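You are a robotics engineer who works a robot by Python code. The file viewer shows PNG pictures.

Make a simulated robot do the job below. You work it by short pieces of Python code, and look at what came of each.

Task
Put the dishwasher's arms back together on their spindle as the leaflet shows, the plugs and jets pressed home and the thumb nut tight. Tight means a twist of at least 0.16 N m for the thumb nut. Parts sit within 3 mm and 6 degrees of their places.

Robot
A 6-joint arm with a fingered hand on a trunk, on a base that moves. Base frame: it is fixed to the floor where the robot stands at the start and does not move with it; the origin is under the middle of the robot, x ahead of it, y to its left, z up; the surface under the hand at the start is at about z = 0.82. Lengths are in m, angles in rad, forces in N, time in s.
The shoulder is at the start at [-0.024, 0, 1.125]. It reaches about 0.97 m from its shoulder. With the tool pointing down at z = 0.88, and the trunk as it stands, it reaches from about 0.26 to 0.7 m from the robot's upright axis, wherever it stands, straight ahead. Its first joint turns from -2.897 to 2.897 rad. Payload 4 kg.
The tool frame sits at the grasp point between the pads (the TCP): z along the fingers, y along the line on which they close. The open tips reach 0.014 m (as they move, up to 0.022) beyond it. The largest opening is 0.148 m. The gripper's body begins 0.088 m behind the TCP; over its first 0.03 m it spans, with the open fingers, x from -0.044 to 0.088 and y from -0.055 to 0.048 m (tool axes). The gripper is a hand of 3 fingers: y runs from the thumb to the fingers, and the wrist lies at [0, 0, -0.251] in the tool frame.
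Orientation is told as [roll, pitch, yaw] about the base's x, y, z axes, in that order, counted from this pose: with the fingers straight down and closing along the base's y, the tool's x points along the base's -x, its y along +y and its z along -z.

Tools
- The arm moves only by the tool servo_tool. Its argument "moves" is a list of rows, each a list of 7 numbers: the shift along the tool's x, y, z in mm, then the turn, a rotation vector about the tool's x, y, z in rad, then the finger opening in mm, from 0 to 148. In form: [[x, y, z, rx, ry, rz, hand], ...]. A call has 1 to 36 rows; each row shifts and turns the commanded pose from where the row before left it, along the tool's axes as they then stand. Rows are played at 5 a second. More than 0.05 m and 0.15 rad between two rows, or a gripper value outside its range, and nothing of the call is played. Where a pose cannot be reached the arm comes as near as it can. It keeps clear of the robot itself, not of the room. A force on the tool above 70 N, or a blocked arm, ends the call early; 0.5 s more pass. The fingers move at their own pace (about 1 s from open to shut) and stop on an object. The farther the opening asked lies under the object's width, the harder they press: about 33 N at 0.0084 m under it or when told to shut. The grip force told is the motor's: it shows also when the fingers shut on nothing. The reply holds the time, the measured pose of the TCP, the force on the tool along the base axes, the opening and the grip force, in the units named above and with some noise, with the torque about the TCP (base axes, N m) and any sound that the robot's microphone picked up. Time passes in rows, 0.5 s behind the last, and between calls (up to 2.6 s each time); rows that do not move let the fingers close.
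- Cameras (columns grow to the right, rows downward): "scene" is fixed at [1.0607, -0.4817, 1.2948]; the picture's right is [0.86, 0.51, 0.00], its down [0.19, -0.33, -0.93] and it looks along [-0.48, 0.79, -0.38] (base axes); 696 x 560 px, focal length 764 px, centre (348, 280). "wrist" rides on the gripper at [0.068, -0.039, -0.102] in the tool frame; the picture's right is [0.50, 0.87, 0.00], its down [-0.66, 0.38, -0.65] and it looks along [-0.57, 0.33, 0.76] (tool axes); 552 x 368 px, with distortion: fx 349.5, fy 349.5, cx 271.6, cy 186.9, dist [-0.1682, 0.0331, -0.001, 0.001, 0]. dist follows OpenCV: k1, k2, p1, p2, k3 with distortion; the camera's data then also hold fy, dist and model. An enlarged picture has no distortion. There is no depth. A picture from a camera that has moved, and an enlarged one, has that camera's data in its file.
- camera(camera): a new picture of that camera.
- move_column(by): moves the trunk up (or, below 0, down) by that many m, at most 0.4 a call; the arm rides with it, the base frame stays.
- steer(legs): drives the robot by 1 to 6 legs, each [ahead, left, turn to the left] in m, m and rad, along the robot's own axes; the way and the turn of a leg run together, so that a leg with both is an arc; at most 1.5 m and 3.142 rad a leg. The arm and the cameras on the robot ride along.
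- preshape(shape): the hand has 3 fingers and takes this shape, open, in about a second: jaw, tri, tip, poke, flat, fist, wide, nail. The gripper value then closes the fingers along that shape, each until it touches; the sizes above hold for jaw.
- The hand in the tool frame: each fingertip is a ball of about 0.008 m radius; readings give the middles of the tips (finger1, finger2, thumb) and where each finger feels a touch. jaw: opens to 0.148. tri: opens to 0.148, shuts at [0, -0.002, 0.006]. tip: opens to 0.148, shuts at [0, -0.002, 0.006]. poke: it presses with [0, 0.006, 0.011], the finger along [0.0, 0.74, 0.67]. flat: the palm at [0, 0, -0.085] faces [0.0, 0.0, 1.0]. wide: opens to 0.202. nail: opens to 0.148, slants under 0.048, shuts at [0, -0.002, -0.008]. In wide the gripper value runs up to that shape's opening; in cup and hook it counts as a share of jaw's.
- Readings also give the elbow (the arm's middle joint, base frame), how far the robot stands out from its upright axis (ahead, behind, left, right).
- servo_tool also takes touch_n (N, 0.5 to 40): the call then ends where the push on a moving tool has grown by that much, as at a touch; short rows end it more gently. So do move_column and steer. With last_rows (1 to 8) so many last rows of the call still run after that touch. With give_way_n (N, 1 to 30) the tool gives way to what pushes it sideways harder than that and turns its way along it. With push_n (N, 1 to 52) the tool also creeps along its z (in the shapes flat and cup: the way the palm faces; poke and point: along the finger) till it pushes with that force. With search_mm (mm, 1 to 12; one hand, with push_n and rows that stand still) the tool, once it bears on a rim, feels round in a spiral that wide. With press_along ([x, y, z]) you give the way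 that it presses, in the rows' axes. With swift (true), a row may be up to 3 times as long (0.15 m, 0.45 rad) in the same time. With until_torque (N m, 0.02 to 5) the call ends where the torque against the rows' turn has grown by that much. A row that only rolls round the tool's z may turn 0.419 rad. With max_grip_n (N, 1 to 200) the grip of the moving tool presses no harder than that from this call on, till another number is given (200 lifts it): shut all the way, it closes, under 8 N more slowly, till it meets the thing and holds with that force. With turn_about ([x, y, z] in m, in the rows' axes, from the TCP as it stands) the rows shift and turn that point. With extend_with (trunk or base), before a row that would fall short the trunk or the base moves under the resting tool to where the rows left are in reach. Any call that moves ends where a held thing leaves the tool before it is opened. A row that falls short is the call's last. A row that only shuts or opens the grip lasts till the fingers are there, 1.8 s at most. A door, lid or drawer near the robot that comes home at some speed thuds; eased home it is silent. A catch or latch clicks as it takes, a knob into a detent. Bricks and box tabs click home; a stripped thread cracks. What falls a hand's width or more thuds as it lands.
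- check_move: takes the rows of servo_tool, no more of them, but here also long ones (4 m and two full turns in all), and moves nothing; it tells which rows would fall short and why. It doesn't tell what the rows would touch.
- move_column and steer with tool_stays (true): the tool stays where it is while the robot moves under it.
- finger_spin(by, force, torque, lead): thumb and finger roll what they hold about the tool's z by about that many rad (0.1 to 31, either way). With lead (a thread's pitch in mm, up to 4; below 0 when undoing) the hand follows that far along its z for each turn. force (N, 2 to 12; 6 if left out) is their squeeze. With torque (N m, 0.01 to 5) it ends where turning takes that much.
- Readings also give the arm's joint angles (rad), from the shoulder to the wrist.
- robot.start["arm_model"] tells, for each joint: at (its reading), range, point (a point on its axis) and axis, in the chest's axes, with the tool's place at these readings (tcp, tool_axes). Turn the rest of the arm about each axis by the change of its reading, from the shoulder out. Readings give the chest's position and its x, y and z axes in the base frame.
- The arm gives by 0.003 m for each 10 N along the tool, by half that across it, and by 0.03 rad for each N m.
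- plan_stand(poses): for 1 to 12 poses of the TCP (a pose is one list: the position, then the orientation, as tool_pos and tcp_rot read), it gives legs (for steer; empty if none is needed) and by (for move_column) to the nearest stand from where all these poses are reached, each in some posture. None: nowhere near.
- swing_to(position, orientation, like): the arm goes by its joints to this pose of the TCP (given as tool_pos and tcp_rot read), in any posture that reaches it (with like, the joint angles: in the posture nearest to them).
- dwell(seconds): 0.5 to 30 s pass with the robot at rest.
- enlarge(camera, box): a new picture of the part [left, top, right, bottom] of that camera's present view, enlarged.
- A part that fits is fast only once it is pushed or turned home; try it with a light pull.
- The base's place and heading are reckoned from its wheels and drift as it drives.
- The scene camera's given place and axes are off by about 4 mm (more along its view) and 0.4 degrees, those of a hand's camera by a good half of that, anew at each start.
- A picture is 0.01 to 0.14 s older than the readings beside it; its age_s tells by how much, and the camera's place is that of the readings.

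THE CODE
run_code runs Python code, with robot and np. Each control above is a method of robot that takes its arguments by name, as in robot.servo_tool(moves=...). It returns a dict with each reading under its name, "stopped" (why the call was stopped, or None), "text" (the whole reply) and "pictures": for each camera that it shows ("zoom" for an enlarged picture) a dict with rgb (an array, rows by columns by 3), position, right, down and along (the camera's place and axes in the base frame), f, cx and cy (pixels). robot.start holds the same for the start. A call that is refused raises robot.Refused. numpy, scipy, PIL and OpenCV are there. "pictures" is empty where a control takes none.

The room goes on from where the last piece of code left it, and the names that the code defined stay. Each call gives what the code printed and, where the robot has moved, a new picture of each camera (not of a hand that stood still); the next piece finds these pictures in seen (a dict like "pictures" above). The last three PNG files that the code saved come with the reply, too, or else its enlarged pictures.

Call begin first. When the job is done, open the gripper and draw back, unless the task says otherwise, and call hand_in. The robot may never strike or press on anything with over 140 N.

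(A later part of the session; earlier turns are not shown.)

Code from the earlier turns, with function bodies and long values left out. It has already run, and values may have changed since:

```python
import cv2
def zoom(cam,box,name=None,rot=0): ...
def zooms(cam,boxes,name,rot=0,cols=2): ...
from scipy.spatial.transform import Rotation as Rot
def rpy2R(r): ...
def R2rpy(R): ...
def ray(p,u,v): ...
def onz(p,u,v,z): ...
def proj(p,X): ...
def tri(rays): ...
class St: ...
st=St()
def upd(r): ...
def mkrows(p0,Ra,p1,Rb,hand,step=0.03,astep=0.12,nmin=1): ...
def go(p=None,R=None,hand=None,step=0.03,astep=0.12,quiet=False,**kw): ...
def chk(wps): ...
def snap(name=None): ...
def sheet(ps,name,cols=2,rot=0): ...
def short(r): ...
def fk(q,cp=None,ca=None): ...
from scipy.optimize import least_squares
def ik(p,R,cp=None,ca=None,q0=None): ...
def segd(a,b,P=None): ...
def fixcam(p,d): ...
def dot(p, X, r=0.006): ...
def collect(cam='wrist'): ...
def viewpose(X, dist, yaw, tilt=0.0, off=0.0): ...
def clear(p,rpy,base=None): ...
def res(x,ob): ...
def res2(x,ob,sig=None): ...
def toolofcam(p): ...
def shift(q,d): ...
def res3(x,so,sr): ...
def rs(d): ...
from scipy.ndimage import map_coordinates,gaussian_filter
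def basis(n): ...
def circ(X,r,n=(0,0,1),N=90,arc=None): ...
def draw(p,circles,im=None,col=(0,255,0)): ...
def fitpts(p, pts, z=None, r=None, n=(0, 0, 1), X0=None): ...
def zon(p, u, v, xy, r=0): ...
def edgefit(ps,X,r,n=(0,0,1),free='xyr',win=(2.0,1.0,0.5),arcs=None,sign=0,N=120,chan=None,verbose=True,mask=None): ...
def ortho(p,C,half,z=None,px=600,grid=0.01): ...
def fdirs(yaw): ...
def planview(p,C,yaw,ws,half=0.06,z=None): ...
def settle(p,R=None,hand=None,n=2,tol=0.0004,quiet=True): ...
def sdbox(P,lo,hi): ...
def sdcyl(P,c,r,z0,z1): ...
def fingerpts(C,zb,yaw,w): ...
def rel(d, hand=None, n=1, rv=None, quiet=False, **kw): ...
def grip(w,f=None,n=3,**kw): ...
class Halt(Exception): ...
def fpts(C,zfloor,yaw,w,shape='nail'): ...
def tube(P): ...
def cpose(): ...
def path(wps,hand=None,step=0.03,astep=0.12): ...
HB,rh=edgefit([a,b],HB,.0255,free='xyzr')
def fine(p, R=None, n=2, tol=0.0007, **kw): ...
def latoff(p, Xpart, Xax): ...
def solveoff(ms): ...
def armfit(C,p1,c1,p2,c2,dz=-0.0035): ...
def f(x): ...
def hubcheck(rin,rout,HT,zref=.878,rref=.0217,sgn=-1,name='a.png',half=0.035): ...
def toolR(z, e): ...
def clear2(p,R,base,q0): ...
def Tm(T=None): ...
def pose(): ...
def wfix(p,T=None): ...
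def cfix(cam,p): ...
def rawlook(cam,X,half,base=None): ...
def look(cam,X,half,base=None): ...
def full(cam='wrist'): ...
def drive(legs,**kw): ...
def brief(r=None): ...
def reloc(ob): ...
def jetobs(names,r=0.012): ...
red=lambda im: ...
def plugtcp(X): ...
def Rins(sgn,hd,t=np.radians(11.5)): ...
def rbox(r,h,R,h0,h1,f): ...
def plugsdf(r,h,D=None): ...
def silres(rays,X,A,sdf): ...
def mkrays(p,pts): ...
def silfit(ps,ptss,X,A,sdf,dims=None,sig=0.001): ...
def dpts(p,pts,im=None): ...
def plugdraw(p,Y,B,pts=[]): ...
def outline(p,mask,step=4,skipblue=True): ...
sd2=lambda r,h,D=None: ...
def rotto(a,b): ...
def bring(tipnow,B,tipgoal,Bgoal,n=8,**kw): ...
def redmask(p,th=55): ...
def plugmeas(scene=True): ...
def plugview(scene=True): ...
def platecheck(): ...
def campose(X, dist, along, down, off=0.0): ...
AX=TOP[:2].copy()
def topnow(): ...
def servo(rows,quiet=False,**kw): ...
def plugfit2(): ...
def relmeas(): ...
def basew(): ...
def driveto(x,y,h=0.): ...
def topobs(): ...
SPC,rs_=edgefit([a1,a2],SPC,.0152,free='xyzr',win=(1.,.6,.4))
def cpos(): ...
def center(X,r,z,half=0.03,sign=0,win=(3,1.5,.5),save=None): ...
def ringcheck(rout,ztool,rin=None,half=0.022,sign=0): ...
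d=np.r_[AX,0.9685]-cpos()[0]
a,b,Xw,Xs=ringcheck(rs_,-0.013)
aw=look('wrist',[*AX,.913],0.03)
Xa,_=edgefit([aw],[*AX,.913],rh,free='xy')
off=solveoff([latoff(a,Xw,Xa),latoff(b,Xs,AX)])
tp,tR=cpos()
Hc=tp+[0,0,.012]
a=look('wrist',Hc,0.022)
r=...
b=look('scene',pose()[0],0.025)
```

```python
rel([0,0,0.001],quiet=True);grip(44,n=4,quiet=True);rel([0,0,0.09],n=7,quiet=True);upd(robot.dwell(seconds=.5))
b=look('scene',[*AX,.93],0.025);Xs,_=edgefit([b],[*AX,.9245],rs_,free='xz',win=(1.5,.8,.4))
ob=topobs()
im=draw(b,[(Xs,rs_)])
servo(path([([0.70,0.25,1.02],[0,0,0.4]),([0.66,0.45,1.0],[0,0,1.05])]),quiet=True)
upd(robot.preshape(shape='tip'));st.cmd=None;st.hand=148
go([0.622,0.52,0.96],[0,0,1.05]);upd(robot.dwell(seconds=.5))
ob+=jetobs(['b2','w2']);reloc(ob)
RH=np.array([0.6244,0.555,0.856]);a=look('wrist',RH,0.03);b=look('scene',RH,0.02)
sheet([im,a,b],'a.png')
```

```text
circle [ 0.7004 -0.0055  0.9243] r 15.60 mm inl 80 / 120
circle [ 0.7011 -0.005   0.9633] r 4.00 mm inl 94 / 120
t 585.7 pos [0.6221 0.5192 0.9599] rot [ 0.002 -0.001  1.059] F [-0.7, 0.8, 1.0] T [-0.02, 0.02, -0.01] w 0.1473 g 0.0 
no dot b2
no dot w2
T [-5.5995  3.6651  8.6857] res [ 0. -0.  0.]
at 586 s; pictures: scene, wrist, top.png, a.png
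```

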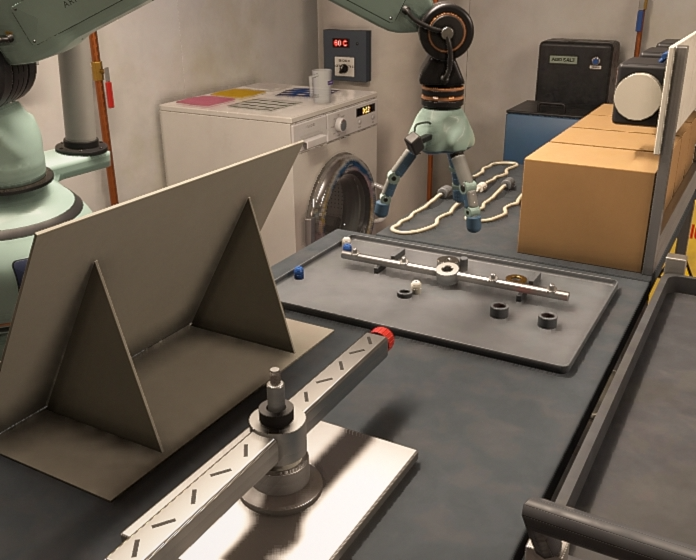

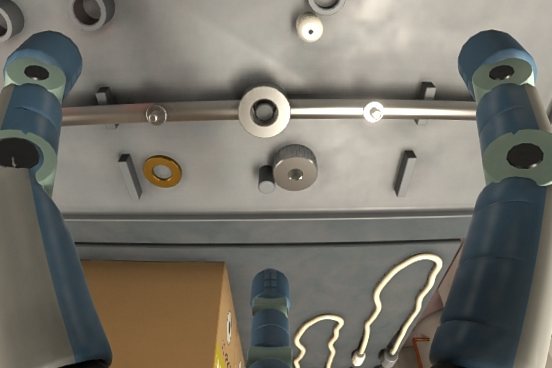

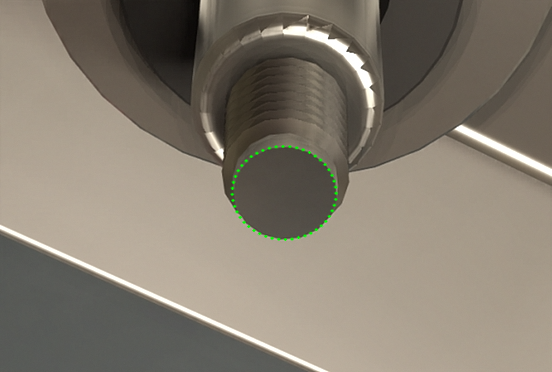

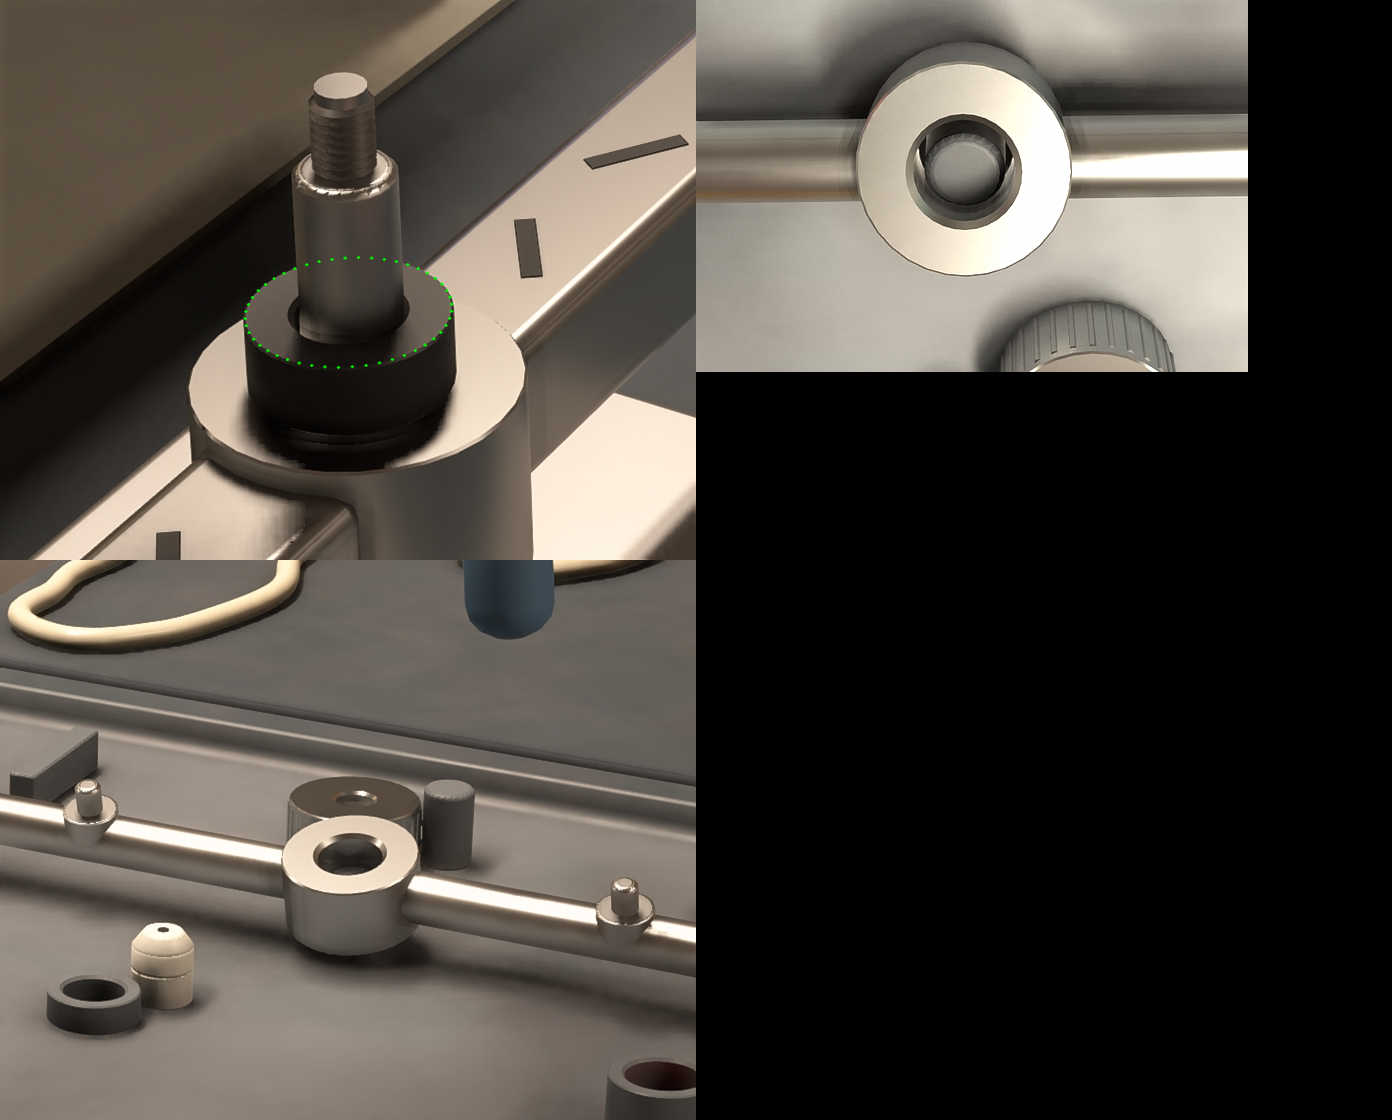

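```python
RH,e=tri([ray(a,268,171),ray(b,350.5,293)]);print(RH,e)
RH,rr=edgefit([a,b],RH,.0178,free='xyzr',win=(1.5,.8,.4));_,rri=edgefit([a],RH,.0097,free='xyr',win=(.8,.4))
print('bottom',zon(b,350,394,RH,rr))
n1=onz(b,89,225,.8598);n2=onz(b,625,323,.8598);Wf=full()
t1=onz(Wf,70,117,.8435);t2=onz(Wf,470,108.5,.8435);hr=np.arctan2(t1[1]-t2[1],t1[0]-t2[0]);print(n1,n2,t1,t2,hr)
yw=np.pi/3+hr
go([RH[0],RH[1]-0.006,0.89],[0,0,yw],hand=64,step=0.015);upd(robot.dwell(seconds=.5))
Y,d=center(RH,rr,RH[2],save='c.png');print(d)
r=rel([d[0],d[1]-0.006,d[2]-0.002],n=10,touch_n=3)
a=look('wrist',RH,0.045);b=look('scene',RH,0.03);sheet([a,b],'a.png')
```

```text
[0.626  0.553  0.8537] [0.05, 0.05]
circle [0.6262 0.5518 0.854 ] r 17.47 mm inl 46 / 240
circle [0.626  0.5523 0.854 ] r 9.54 mm inl 66 / 120
bottom 0.8329287072097473
[0.5512 0.5501 0.8598] [0.7008 0.5533 0.8598] [0.772  0.56   0.8435] [0.4754 0.5507 0.8435] 0.031182279265644496
t 587.9 pos [0.6257 0.5473 0.8908] rot [-0.004  0.001  1.075] F [0.4, 0.0, 0.0] T [0.01, -0.02, -0.02] w 0.0675 g 0.1 
circle [0.6266 0.5521 0.854 ] r 17.47 mm inl 37 / 120
[-0.0008  0.0056 -0.0375]
t 590.9 pos [0.6232 0.5459 0.8497] rot [-0.004 -0.001  1.075] F [0.0, -0.6, -0.2] T [0.0, 0.0, -0.02] w 0.0645 g 0.0
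at 591 s; pictures: scene, wrist, c.png, a.png
```

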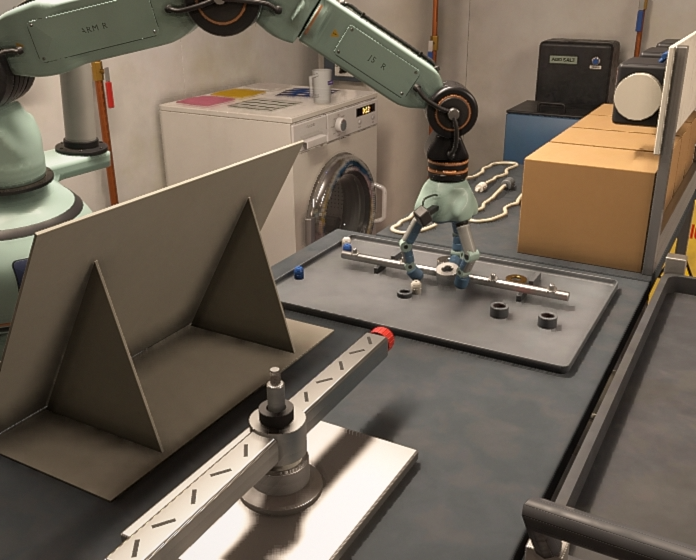

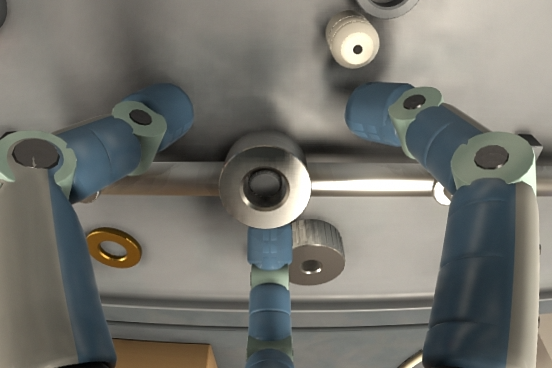

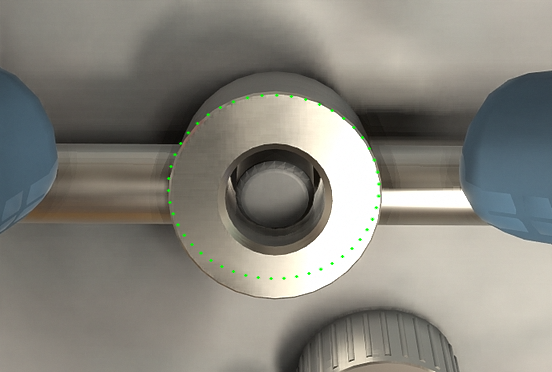

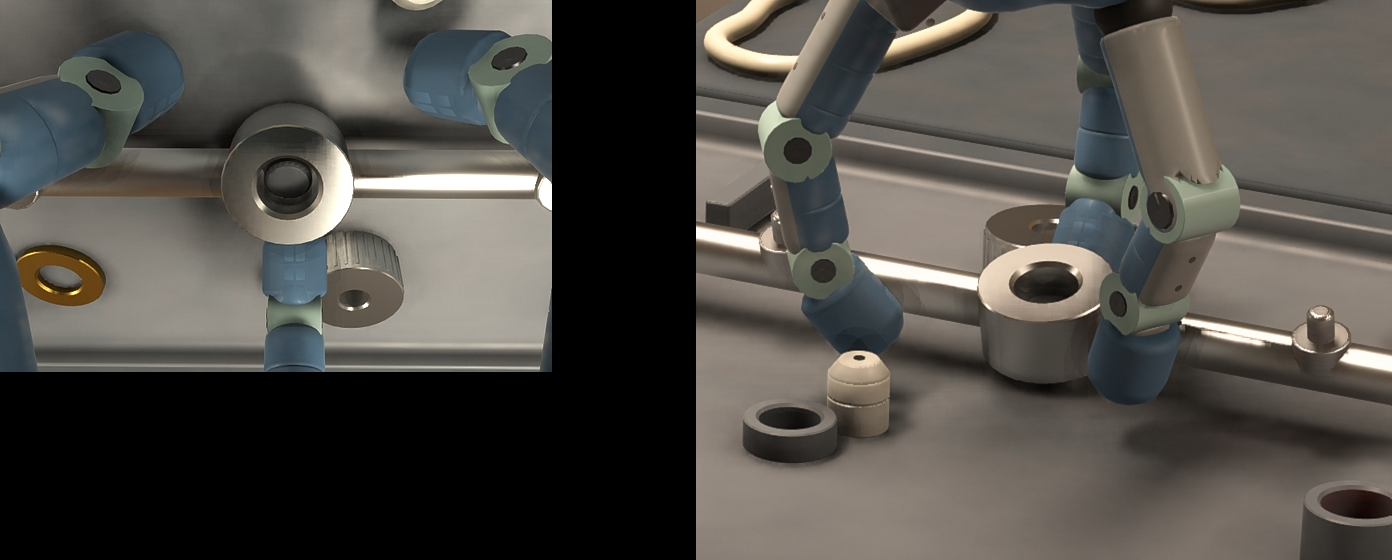

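```python
def circfit(ps,X,r,n=(0,0,1),wins=(2.5,1.2,.6,.4),arcs=None,freer=False,sig=0.001,N=120,sign=0):
    # circle with free tilt; later pictures may sit a little off
    X=np.array(X,float);n=np.array(n,float);sh=np.zeros(3)
    G=[gaussian_filter(p['rgb'].astype(float),(1,1,0)) for p in ps];arcs=arcs or [None]*len(ps)
    for w in wins:
        E=[]
        for k,(p,g,arc) in enumerate(zip(ps,G,arcs)):
            ts=np.linspace(-w,w,41)/1000
            C=np.stack([circ(X+(sh if k else 0),r+t,n,N,arc) for t in ts],1);uv=proj(p,C.reshape(-1,3)).reshape(N,41,2)
            I=np.stack([map_coordinates(g[...,c],[uv[...,1],uv[...,0]],order=1,cval=np.nan) for c in range(3)],-1)
            D=np.gradient(I,axis=1);M=np.linalg.norm(D,axis=2) if sign==0 else sign*D.mean(2);M=M/np.linalg.norm(uv[:,1]-uv[:,0],axis=1)[:,None]
            for i in range(N):
                if np.isnan(M[i]).any(): continue
                j=M[i].argmax()
                if 0<j<40 and M[i,j]>2: E.append((k,*ray(p,*uv[i,j])))
        K=np.array([e[0]>0 for e in E])[:,None];O=np.array([e[1] for e in E]);Dd=np.array([e[2] for e in E]);u,v,n=basis(n)
        def f(x):
            m=n+x[3]*u+x[4]*v;m=m/np.linalg.norm(m);Y=X+x[:3]+K*x[5:8];P=O+Dd*(((Y-O)@m)/(Dd@m))[:,None]
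            return np.r_[(np.linalg.norm(P-Y,axis=1)-r-(x[8] if freer else 0))*1000,x[5:8]/sig*.2,x[8]*100]
        s=least_squares(f,np.r_[np.zeros(5),sh,0],loss='cauchy',f_scale=w*.2,x_scale=1e-3);x=s.x
        X=X+x[:3];n=n+x[3]*u+x[4]*v;n/=np.linalg.norm(n);sh=x[5:8];r+=x[8] if freer else 0
    print('circle',X,'n',n,'r %.2f'%(r*1000),'shift',sh*1000,'inl',int((abs(s.fun)<.15).sum()),'/',N*len(ps));return X,n,r,sh
a=look('wrist',RH,0.025)
X,n,rr,sh=circfit([a,b],RH,.0177,(0,-.15,1),freer=True)
sheet([draw(a,[(X,rr,n)]),draw(b,[(X+sh,rr,n)])],'a.png')
```

```text
circle [0.6244 0.5542 0.8524] n [ 0.0095 -0.2521  0.9676] r 17.71 shift [0.9016 0.1342 0.5094] inl 156 / 240
at 591 s; pictures: a.png
```

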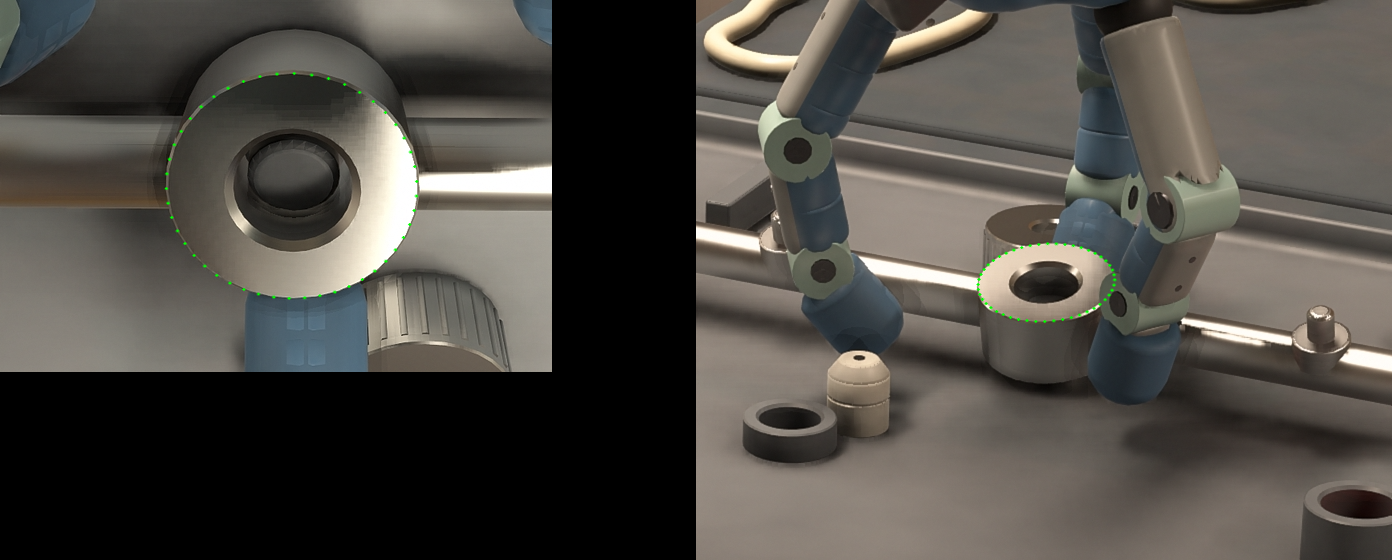

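```python
tp,tR=cpos();rot=rotto(tR[:,2],-n)
ey=np.cross(n,[np.cos(hr),np.sin(hr),0]);ey/=np.linalg.norm(ey);print(ey)
G=X-n*0.003-ey*0.006
rel([0,0,0.006],hand=58,n=2,quiet=True)
r=rel(G-tp-[0,0,0.006],n=6,rv=rot.as_rotvec(),touch_n=3)
a=look('wrist',RH,0.04);b=look('scene',RH,0.03);sheet([a,b],'a.png')
X2,n2_,_,_=circfit([a],X,rr,n);tp,tR=cpos();print('hub in tool',tR.T@(X2-tp),tR.T@n2_)
```

```text
[-0.0302  0.9672  0.2523]
t 593.2 pos [0.6251 0.551  0.8495] rot [ 0.13  -0.218  1.058] F [-0.9, -0.2, 0.1] T [0.01, -0.03, 0.01] w 0.0573 g 0.1 
circle [0.6251 0.5536 0.8529] n [ 0.0035 -0.2424  0.9702] r 17.71 shift [0. 0. 0.] inl 87 / 120
hub in tool [-0.0031  0.0025 -0.0032] [-0.0056  0.0081 -1.    ]
at 593 s; pictures: scene, wrist, a.png
```

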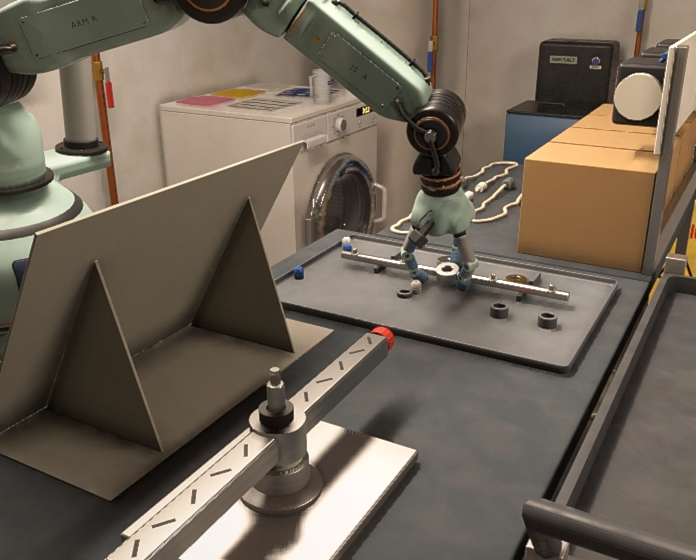

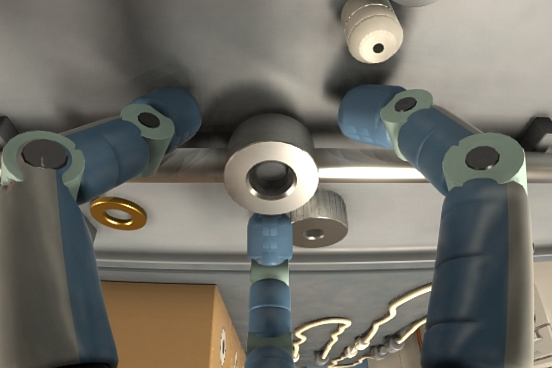

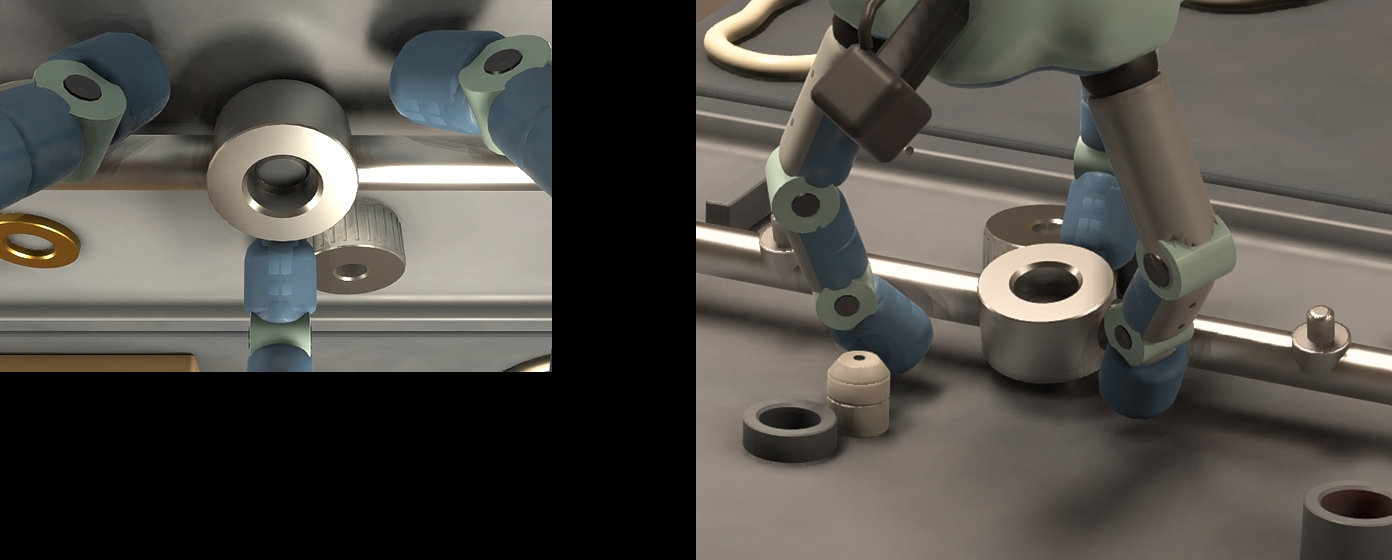

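```python
rel(-ey*0.002,n=2,quiet=True)
r=grip(0,7,n=9);r=grip(0,20,n=4)
a=look('wrist',RH,0.025);X2,n2_,_,_=circfit([a],X2,rr,n2_);tp,tR=cpos();HT=tR.T@(X2-tp);HN=tR.T@n2_;print('hub in tool',HT,HN)
Cc=X2-n2_*0.0088;rot=rotto(n2_,np.array([0,0,1.]))
d=Cc+rot.apply(tp-Cc)-tp
r=rel(d+[0,0,0.003],n=8,rv=rot.as_rotvec(),touch_n=6)
r=rel([0,0,0.022],n=11,touch_n=6,give_way_n=2)
upd(robot.dwell(seconds=2));brief()
a2=look('wrist',pose()[0],0.025);b=look('scene',RH+[0,0,.01],0.17);sheet([a,a2,b],'a.png')
```

```text
t 597.4 pos [0.6265 0.5493 0.8476] rot [ 0.14  -0.224  1.058] F [-0.33, -0.05, 0.02] T [0.01, -0.02, 0.0] w 0.0287 g 4.8 
    touch : [[0.0105, 0.0082, 0.0054], [-0.0217, 0.0133, 0.0063], [-0.002, -0.0122, 0.0062]]
t 598.3 pos [0.6267 0.5492 0.8473] rot [ 0.138 -0.221  1.057] F [0.31, 0.03, 0.11] T [0.01, 0.01, -0.04] w 0.0276 g 13.7 
    touch : [[0.0106, 0.0088, 0.0056], [-0.0224, 0.014, 0.0064], [-0.0013, -0.0119, 0.0045]]
circle [0.6261 0.5544 0.8529] n [ 0.0084 -0.2314  0.9728] r 17.71 shift [0. 0. 0.] inl 106 / 120
hub in tool [-0.0068  0.0053 -0.0026] [-0.0213  0.0164 -0.9997]
t 600.4 pos [0.6255 0.5484 0.8526] rot [ 0.014 -0.017  1.069] F [0.9, 1.0, -2.1] T [0.01, 0.02, 0.02] w 0.0278 g 15.8 
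    touch : [[0.0099, 0.0079, 0.005], [-0.022, 0.0139, 0.0059], [-0.0004, -0.0112, 0.0053]]
t 602.9 pos [0.6255 0.5481 0.8751] rot [ 0.014 -0.016  1.071] F [0.1, -0.4, -1.5] T [-0.01, -0.02, 0.01] w 0.0284 g 20.1 
    touch : [[0.0112, 0.0069, 0.0053], [-0.022, 0.0143, 0.0059], [-0.0009, -0.0119, 0.0048]]
t 604.9 pos [0.6255 0.5481 0.8751] rot [ 0.014 -0.016  1.071] F [-0.1, 0.16, -1.84] T [-0.04, 0.02, 0.01] w 0.0284 g 19.7 
    touch : [[0.0106, 0.0077, 0.0054], [-0.022, 0.0142, 0.005], [-0.0006, -0.0112, 0.0049]]
at 605 s; pictures: scene, wrist, a.png
```

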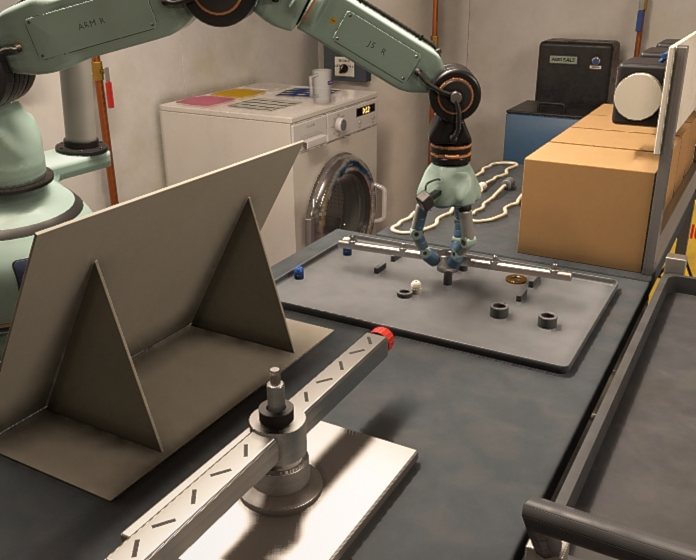

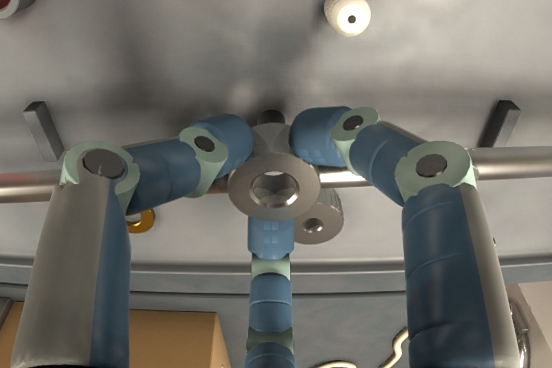

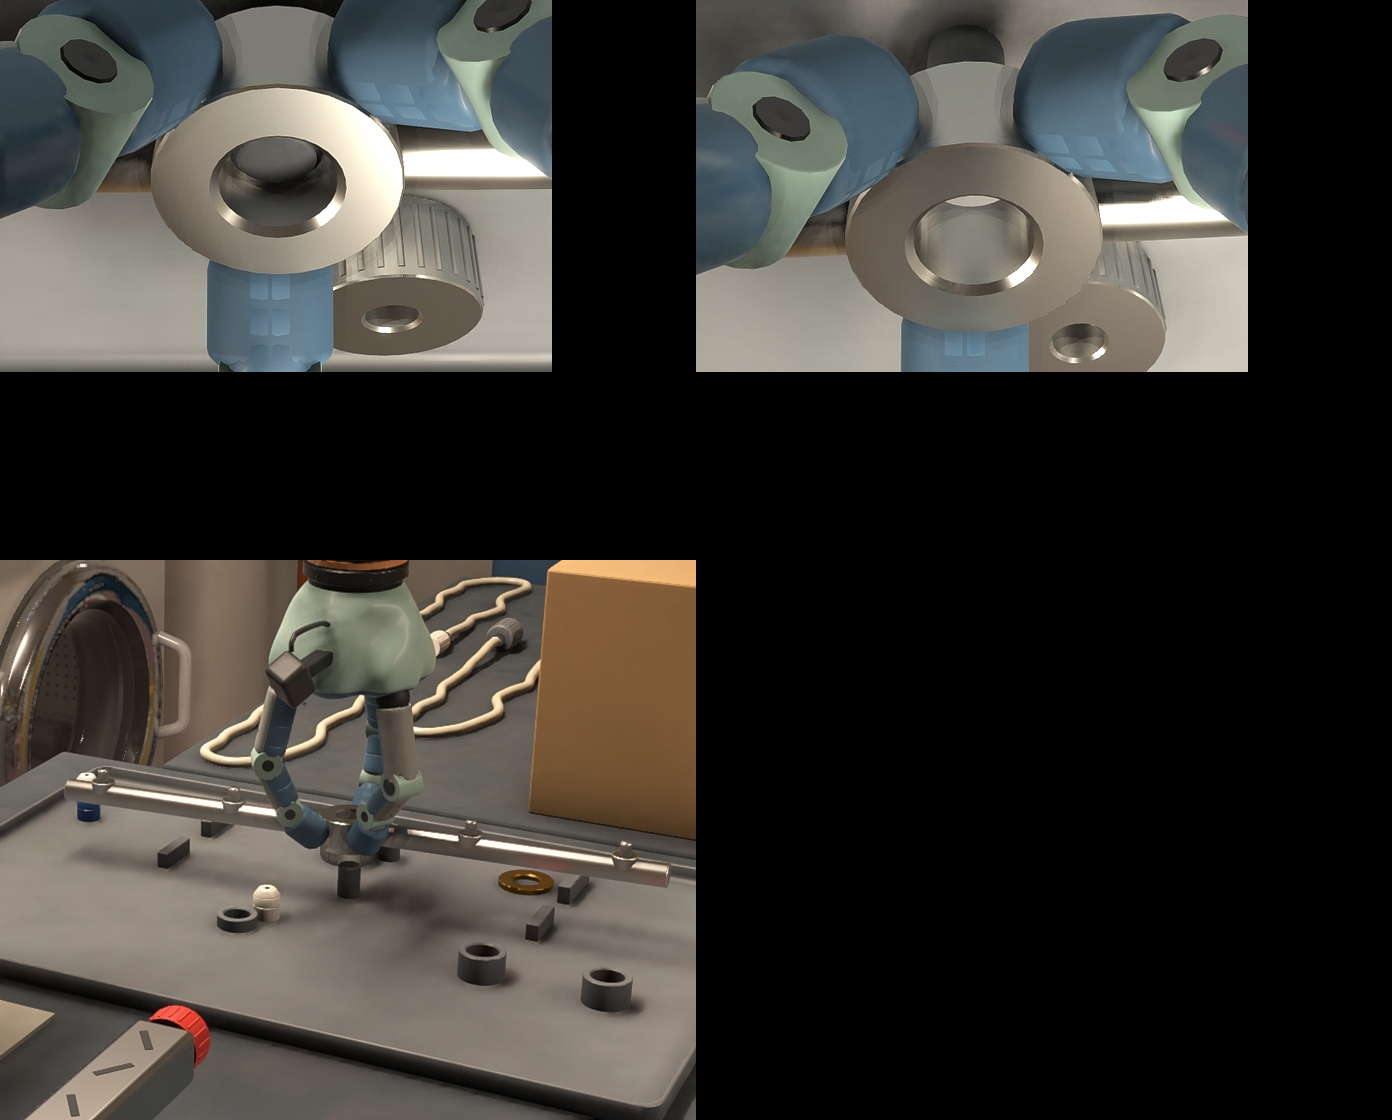

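```python
rel([0,0,0.05],n=5,quiet=True)
go([0.67,0.48,0.95],None,step=0.015,quiet=True)
Rr=Rot.from_rotvec([0,0,-np.pi/2+0.03]).as_matrix()@pose()[1]
go([0.69,0.45,0.98],Rr,astep=0.07)
servo(path([([0.70,0.36,1.0],None),([0.693,-0.005,1.0],None)],step=0.02));upd(robot.dwell(seconds=.5))
tp,tR=cpos();Hc=tp+tR@HT
a=look('wrist',Hc,0.025);b=look('scene',Hc-[0,0,.015],0.03)
X,n,_,sh=circfit([a,b],Hc,rr,tR@HN)
e1=look('scene',X+[0,-0.165,0.005],0.025);e2=look('scene',X+[0,0.165,0.005],0.02)
sheet([draw(a,[(X,rr,n)]),draw(b,[(X+sh,rr,n)]),e1,e2],'a.png')
```

```text
t 612.9 pos [0.6914 0.4493 0.9803] rot [ 0.02  -0.018 -0.474] F [0.2, -0.2, -1.9] T [0.02, 0.03, 0.0] w 0.0284 g 19.6 
    touch : [[0.0105, 0.0072, 0.0054], [-0.0222, 0.0144, 0.0058], [-0.0009, -0.0116, 0.006]]
t 618.2 pos [ 0.6937 -0.0067  0.9989] rot [ 0.019 -0.016 -0.471] F [0.0, 0.2, -2.3] T [-0.01, 0.07, 0.01] w 0.0283 g 20.3 
    touch : [[0.01, 0.007, 0.0048], [-0.0226, 0.0148, 0.0047], [-0.0011, -0.0108, 0.0053]]
circle [ 0.7041 -0.0044  1.0008] n [0.012  0.0153 0.9998] r 17.71 shift [-3.9925  4.0886 -3.3665] inl 195 / 240
at 619 s; pictures: scene, wrist, a.png
```

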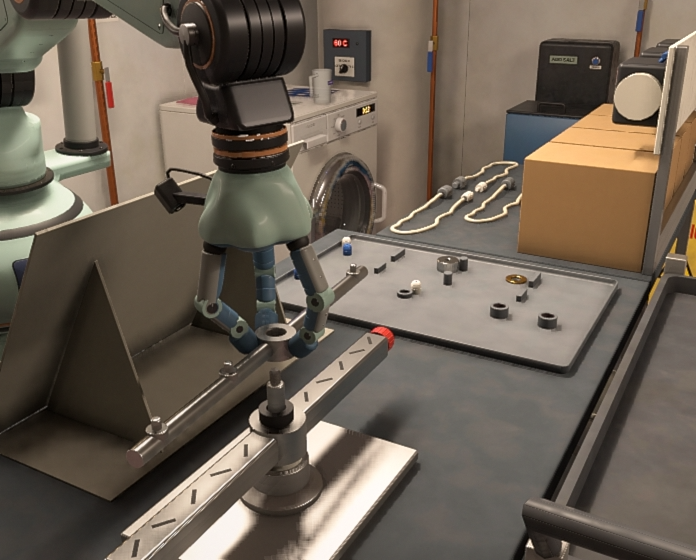

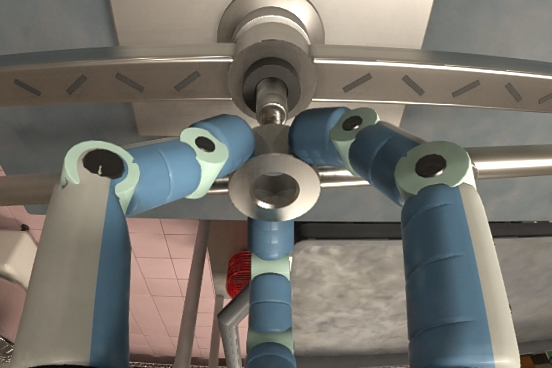

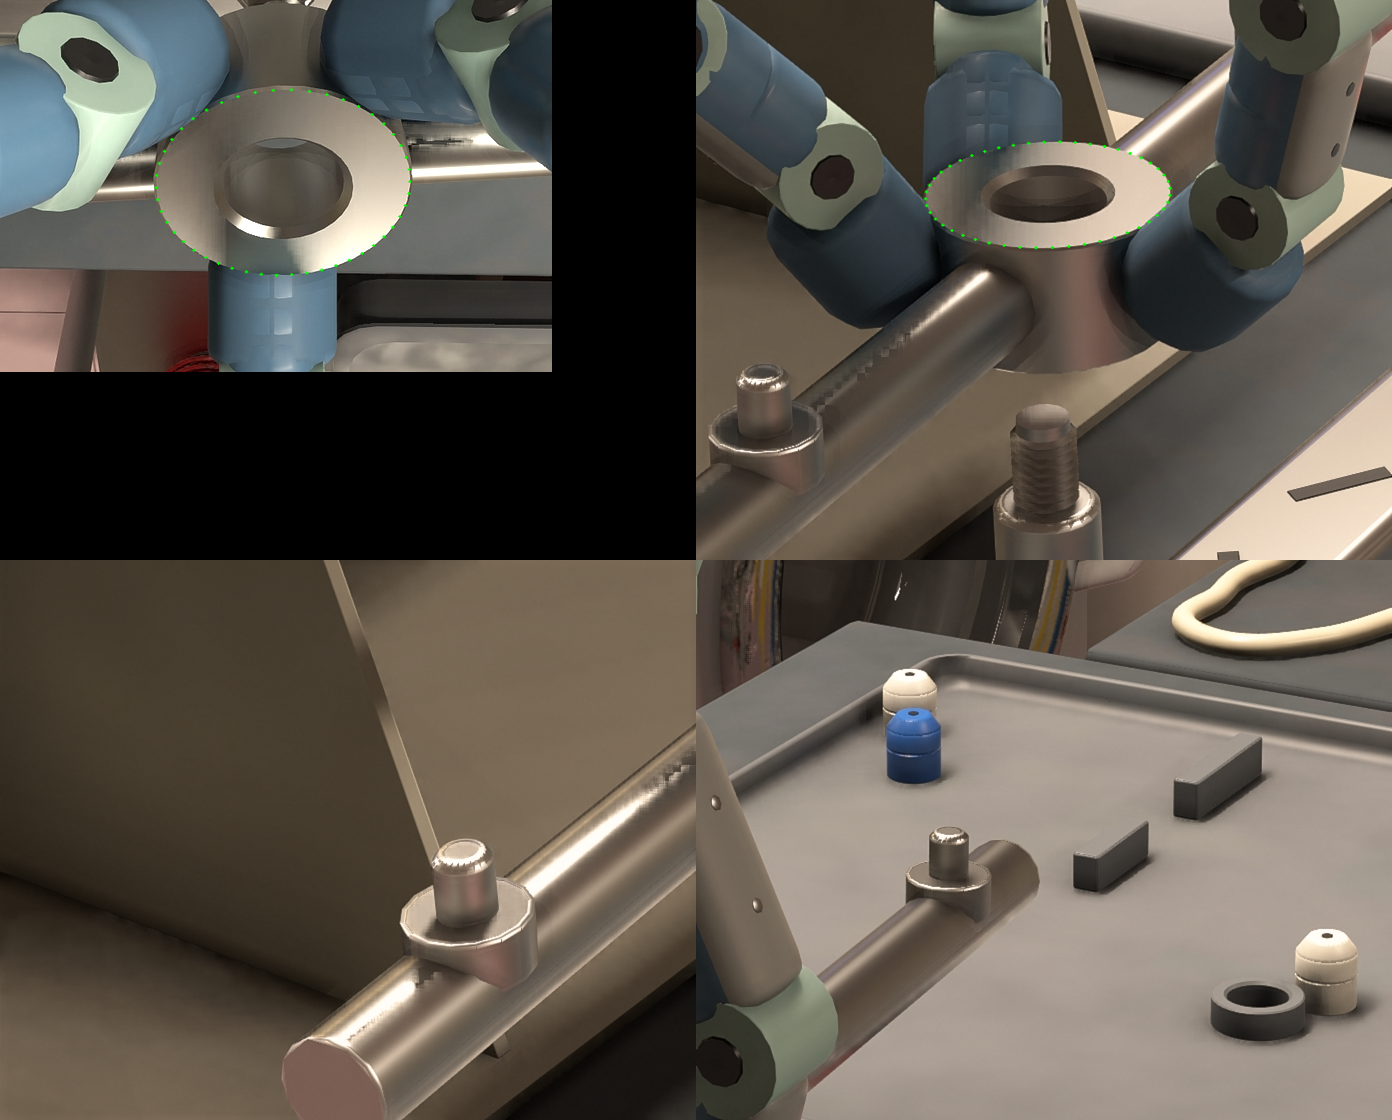

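```python
Wf=full();aw=look('wrist',[*AX,.9245],0.025);Xa,_=edgefit([aw],[*AX,.9245],rs_,free='xy')
off=solveoff([latoff(a,X,Xa),latoff(b,X+sh,AX)]);Cx=np.r_[AX+off,zon(b,*proj(b,X+sh),AX+off)];print(Cx)
def f(x):
    d=np.array([-np.sin(x[0]),np.cos(x[0]),x[1]]);Cc=Cx+[0,0,x[3]]
    o=list(np.r_[proj(e1,Cc-x[2]*d)-(462,293),proj(e2,Cc+x[2]*d)-(252.5,273)]/6)
    for p,c in((Wf,(3,191)),(Wf,(549,160))):
        O,D=ray(p,*c);nn=np.cross(D,d);nn/=np.linalg.norm(nn);o.append((Cx+[x[4],0,-.0088]-O)@nn*1000*.5)
    return np.array(o)
s=least_squares(f,[0.1,0,.165,.007,0],x_scale=1e-3);print(s.x,s.fun.round(2))
w1_=onz(Wf,27,88,.909);w2_=onz(Wf,514,92,.909);print('wash arm heading',np.arctan2(w1_[0]-w2_[0],w2_[1]-w1_[1]))
```

```text
circle [ 0.7006 -0.0049  0.9245] r 15.60 mm inl 44 / 120
offset mm [2.6854 0.5096] lateral [-0.3122  2.4558]
[ 0.7036 -0.005   1.0003]
[ 0.1086 -0.0128  0.1643  0.0065 -0.0001] [-0.07 -0.   -0.13  0.02 -0.06  0.06]
wash arm heading 0.03917491839635118
at 619 s; pictures: 993_zoom.png
```

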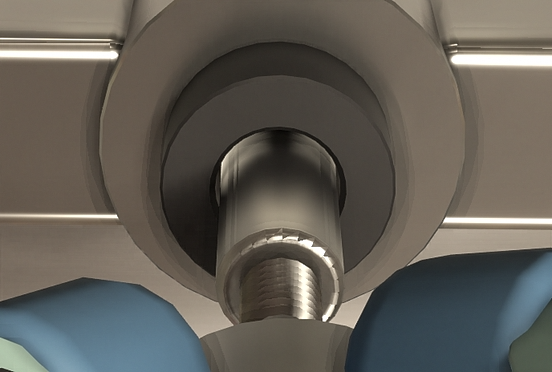

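```python
tp,tR=cpos();HT=tR.T@(X-tp);HN=tR.T@n
rot=Rot.from_rotvec([0,0,-0.08])*rotto(n,np.array([0,0,1.]))
d=X+rot.apply(tp-X)-tp+[-off[0],-off[1],-0.016]
rel(d,n=7,rv=rot.as_rotvec(),touch_n=3);upd(robot.dwell(seconds=.5))
def hubmeas(rr,zref,rref):
    tp,tR=cpos();Hc=tp+tR@HT
    a=look('wrist',Hc,0.025);b=look('scene',Hc-[0,0,.012],0.025)
    X,n,_,sh=circfit([a,b],Hc,rr,tR@HN,sig=0.0005)
    aw=look('wrist',[*AX,zref],0.03);Xa,_=edgefit([aw],[*AX,zref],rref,free='xy')
    off=solveoff([latoff(a,X,Xa),latoff(b,X+sh,AX)])
    sheet([draw(a,[(X,rr,n)]),draw(b,[(X+sh,rr,n)]),draw(aw,[(Xa,rref)])],'a.png');return off,n
off,n=hubmeas(rr,.913,rh)
```

```text
t 620.5 pos [ 0.6923 -0.0054  0.9816] rot [ 0.037 -0.024 -0.55 ] F [1.0, -0.4, -2.5] T [-0.04, 0.03, 0.02] w 0.0277 g 20.1 
    touch : [[0.0109, 0.0074, 0.0049], [-0.0219, 0.0147, 0.0058], [-0.0015, -0.0101, 0.0052]]
circle [ 0.7012 -0.0051  0.986 ] n [-0.006  -0.0084  0.9999] r 17.71 shift [-3.8663  6.2576 -6.0014] inl 176 / 240
circle [ 0.7012 -0.0055  0.913 ] r 25.64 mm inl 34 / 120
offset mm [1.1623 0.3786] lateral [-0.3695  1.1567]
at 621 s; pictures: scene, wrist, a.png
```

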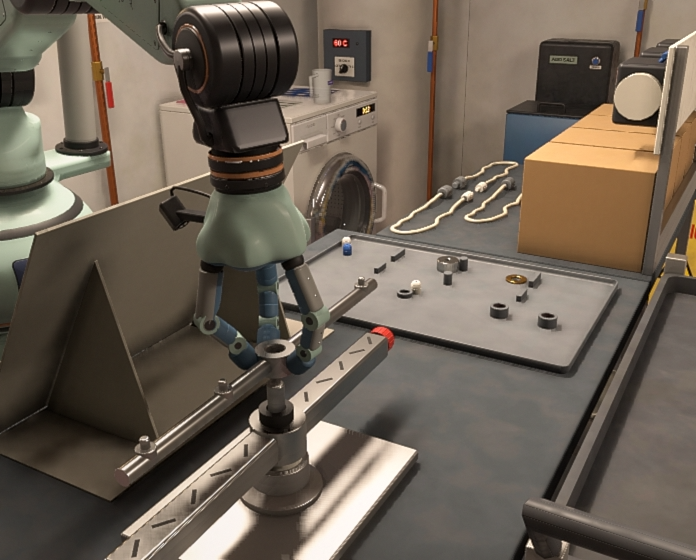

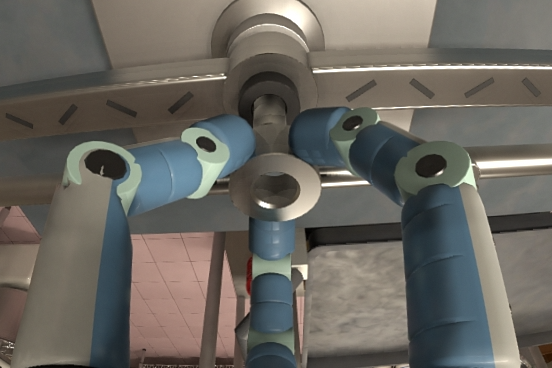

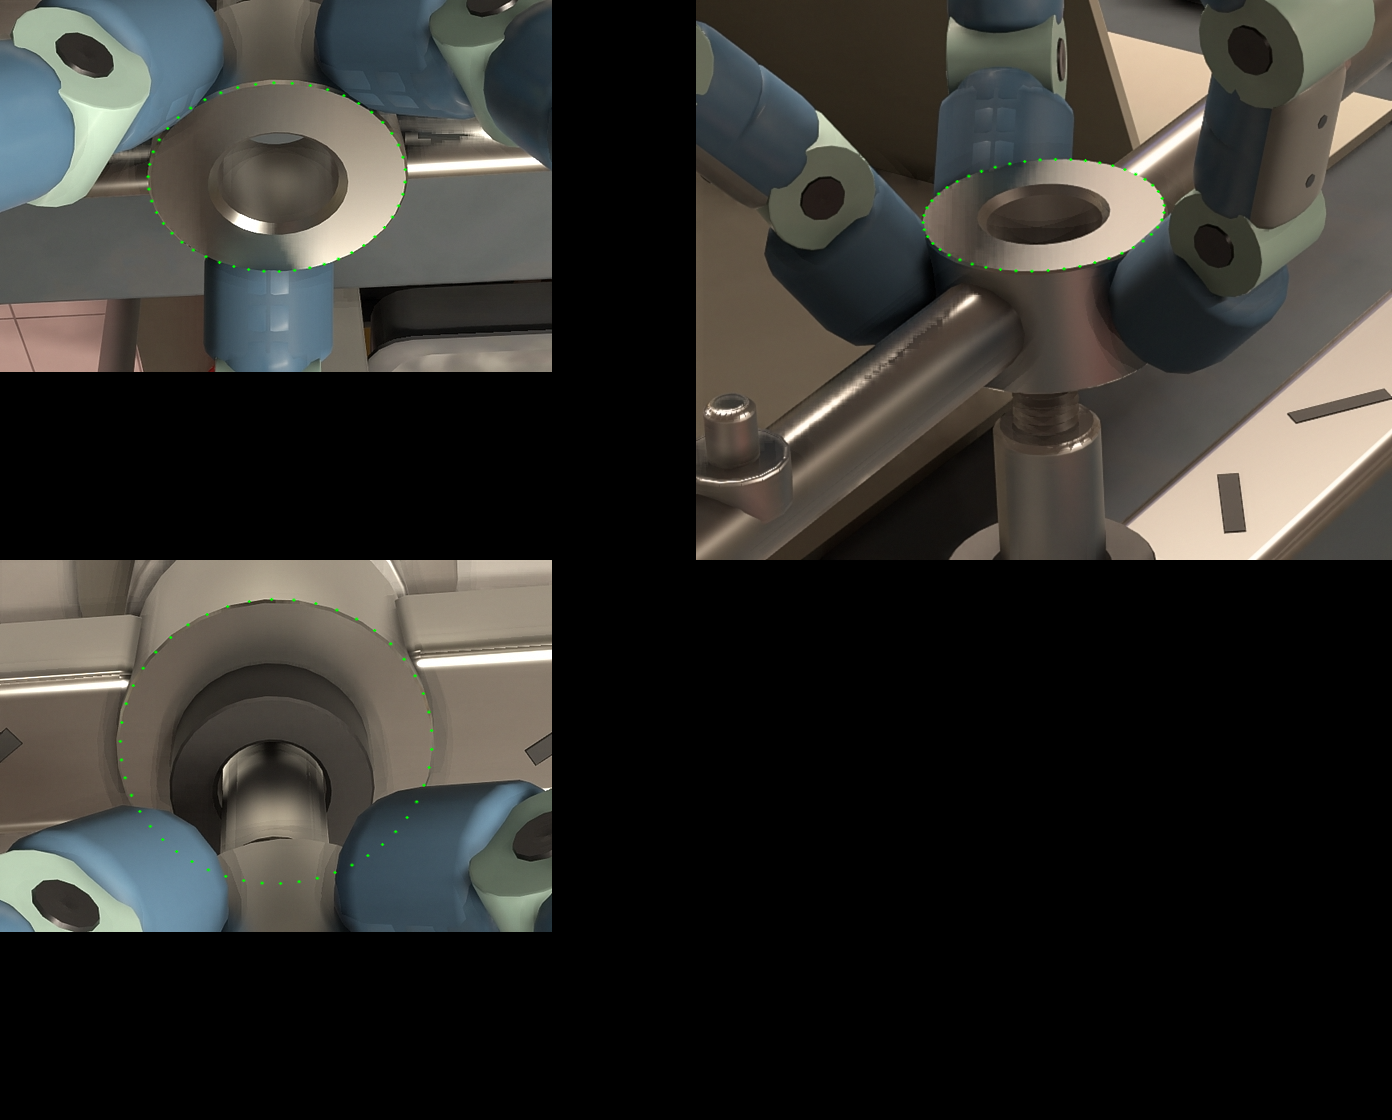

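```python
rel([-0.0009,-0.0003,-0.012],n=6,touch_n=3)
r=rel([0,0,-0.02],n=18,touch_n=4,give_way_n=1.5)
if not r['stopped']: r=rel([0,0,-0.016],n=14,touch_n=4,give_way_n=1.5)
tp,tR=cpos();print('hub top',tp+tR@HT)
b=look('scene',[*AX,.94],0.03);sheet([b],'a.png',1)
```

```text
t 622.7 pos [ 0.6888 -0.0061  0.9683] rot [ 0.034 -0.024 -0.552] F [-0.7, -0.2, -2.7] T [0.0, 0.04, 0.01] w 0.0277 g 19.9 
    touch : [[0.0113, 0.0064, 0.0049], [-0.0219, 0.015, 0.0051], [-0.0016, -0.0094, 0.0052]]
t 624.5 pos [ 0.6904 -0.0061  0.9647] rot [ 0.034 -0.026 -0.552] F [1.2, -0.7, -2.6] T [-0.02, 0.03, 0.01] w 0.0278 g 20.1 STOP stopped in row 7: the force on the tool changed by as much as was asked; the commanded pose now lies on the row's line, as far along as the tool got
    touch : [[0.011, 0.0058, 0.0048], [-0.0221, 0.0151, 0.0044], [-0.0017, -0.0103, 0.0045]]
hub top [ 0.6998 -0.0049  0.9659]
at 624 s; pictures: scene, wrist, a.png
```

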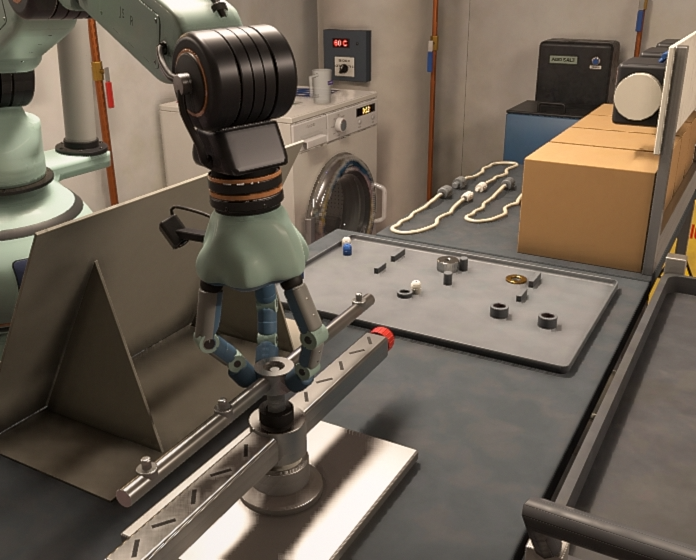

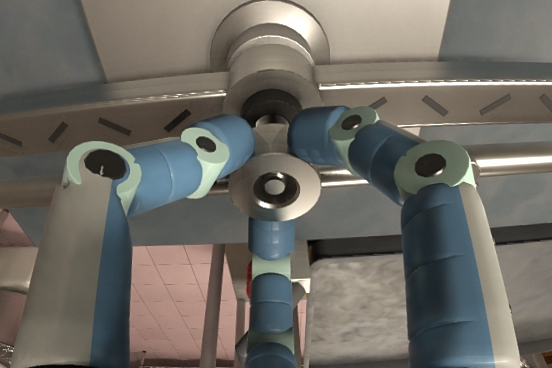

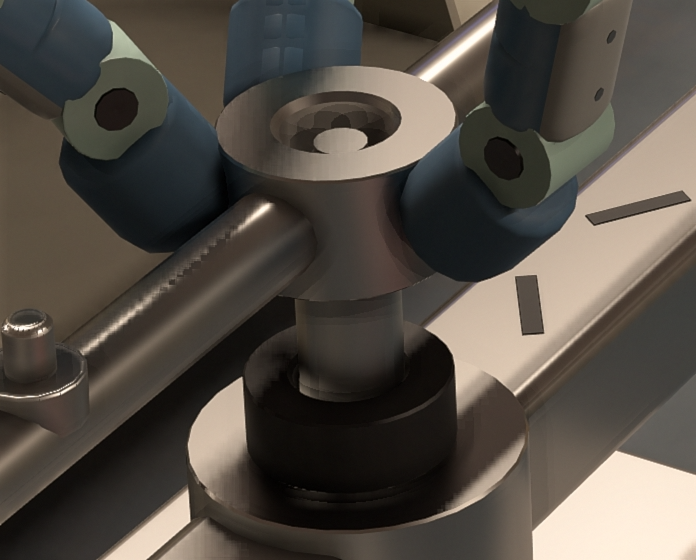

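```python
rel([0.0006,-0.0002,0],n=1,quiet=True)
r=rel([0,0,-0.028],n=22,touch_n=5,give_way_n=1.5)
tp,tR=cpos();print('hub top',tp+tR@HT)
b=look('scene',[*AX,.94],0.03);sheet([b],'a.png',1)
```

```text
t 629.4 pos [ 0.6918 -0.0064  0.9424] rot [ 0.034 -0.026 -0.552] F [-1.0, -0.1, 0.3] T [-0.03, 0.01, -0.03] w 0.0277 g 20.2 STOP stopped in row 20: the force on the tool changed by as much as was asked; the commanded pose now lies on the row's line, as far along as the tool got
    touch : [[0.0102, 0.006, 0.0054], [-0.0214, 0.0149, 0.0052], [-0.0011, -0.0098, 0.0044]]
hub top [ 0.7023 -0.0062  0.9455]
at 629 s; pictures: scene, wrist, a.png
```

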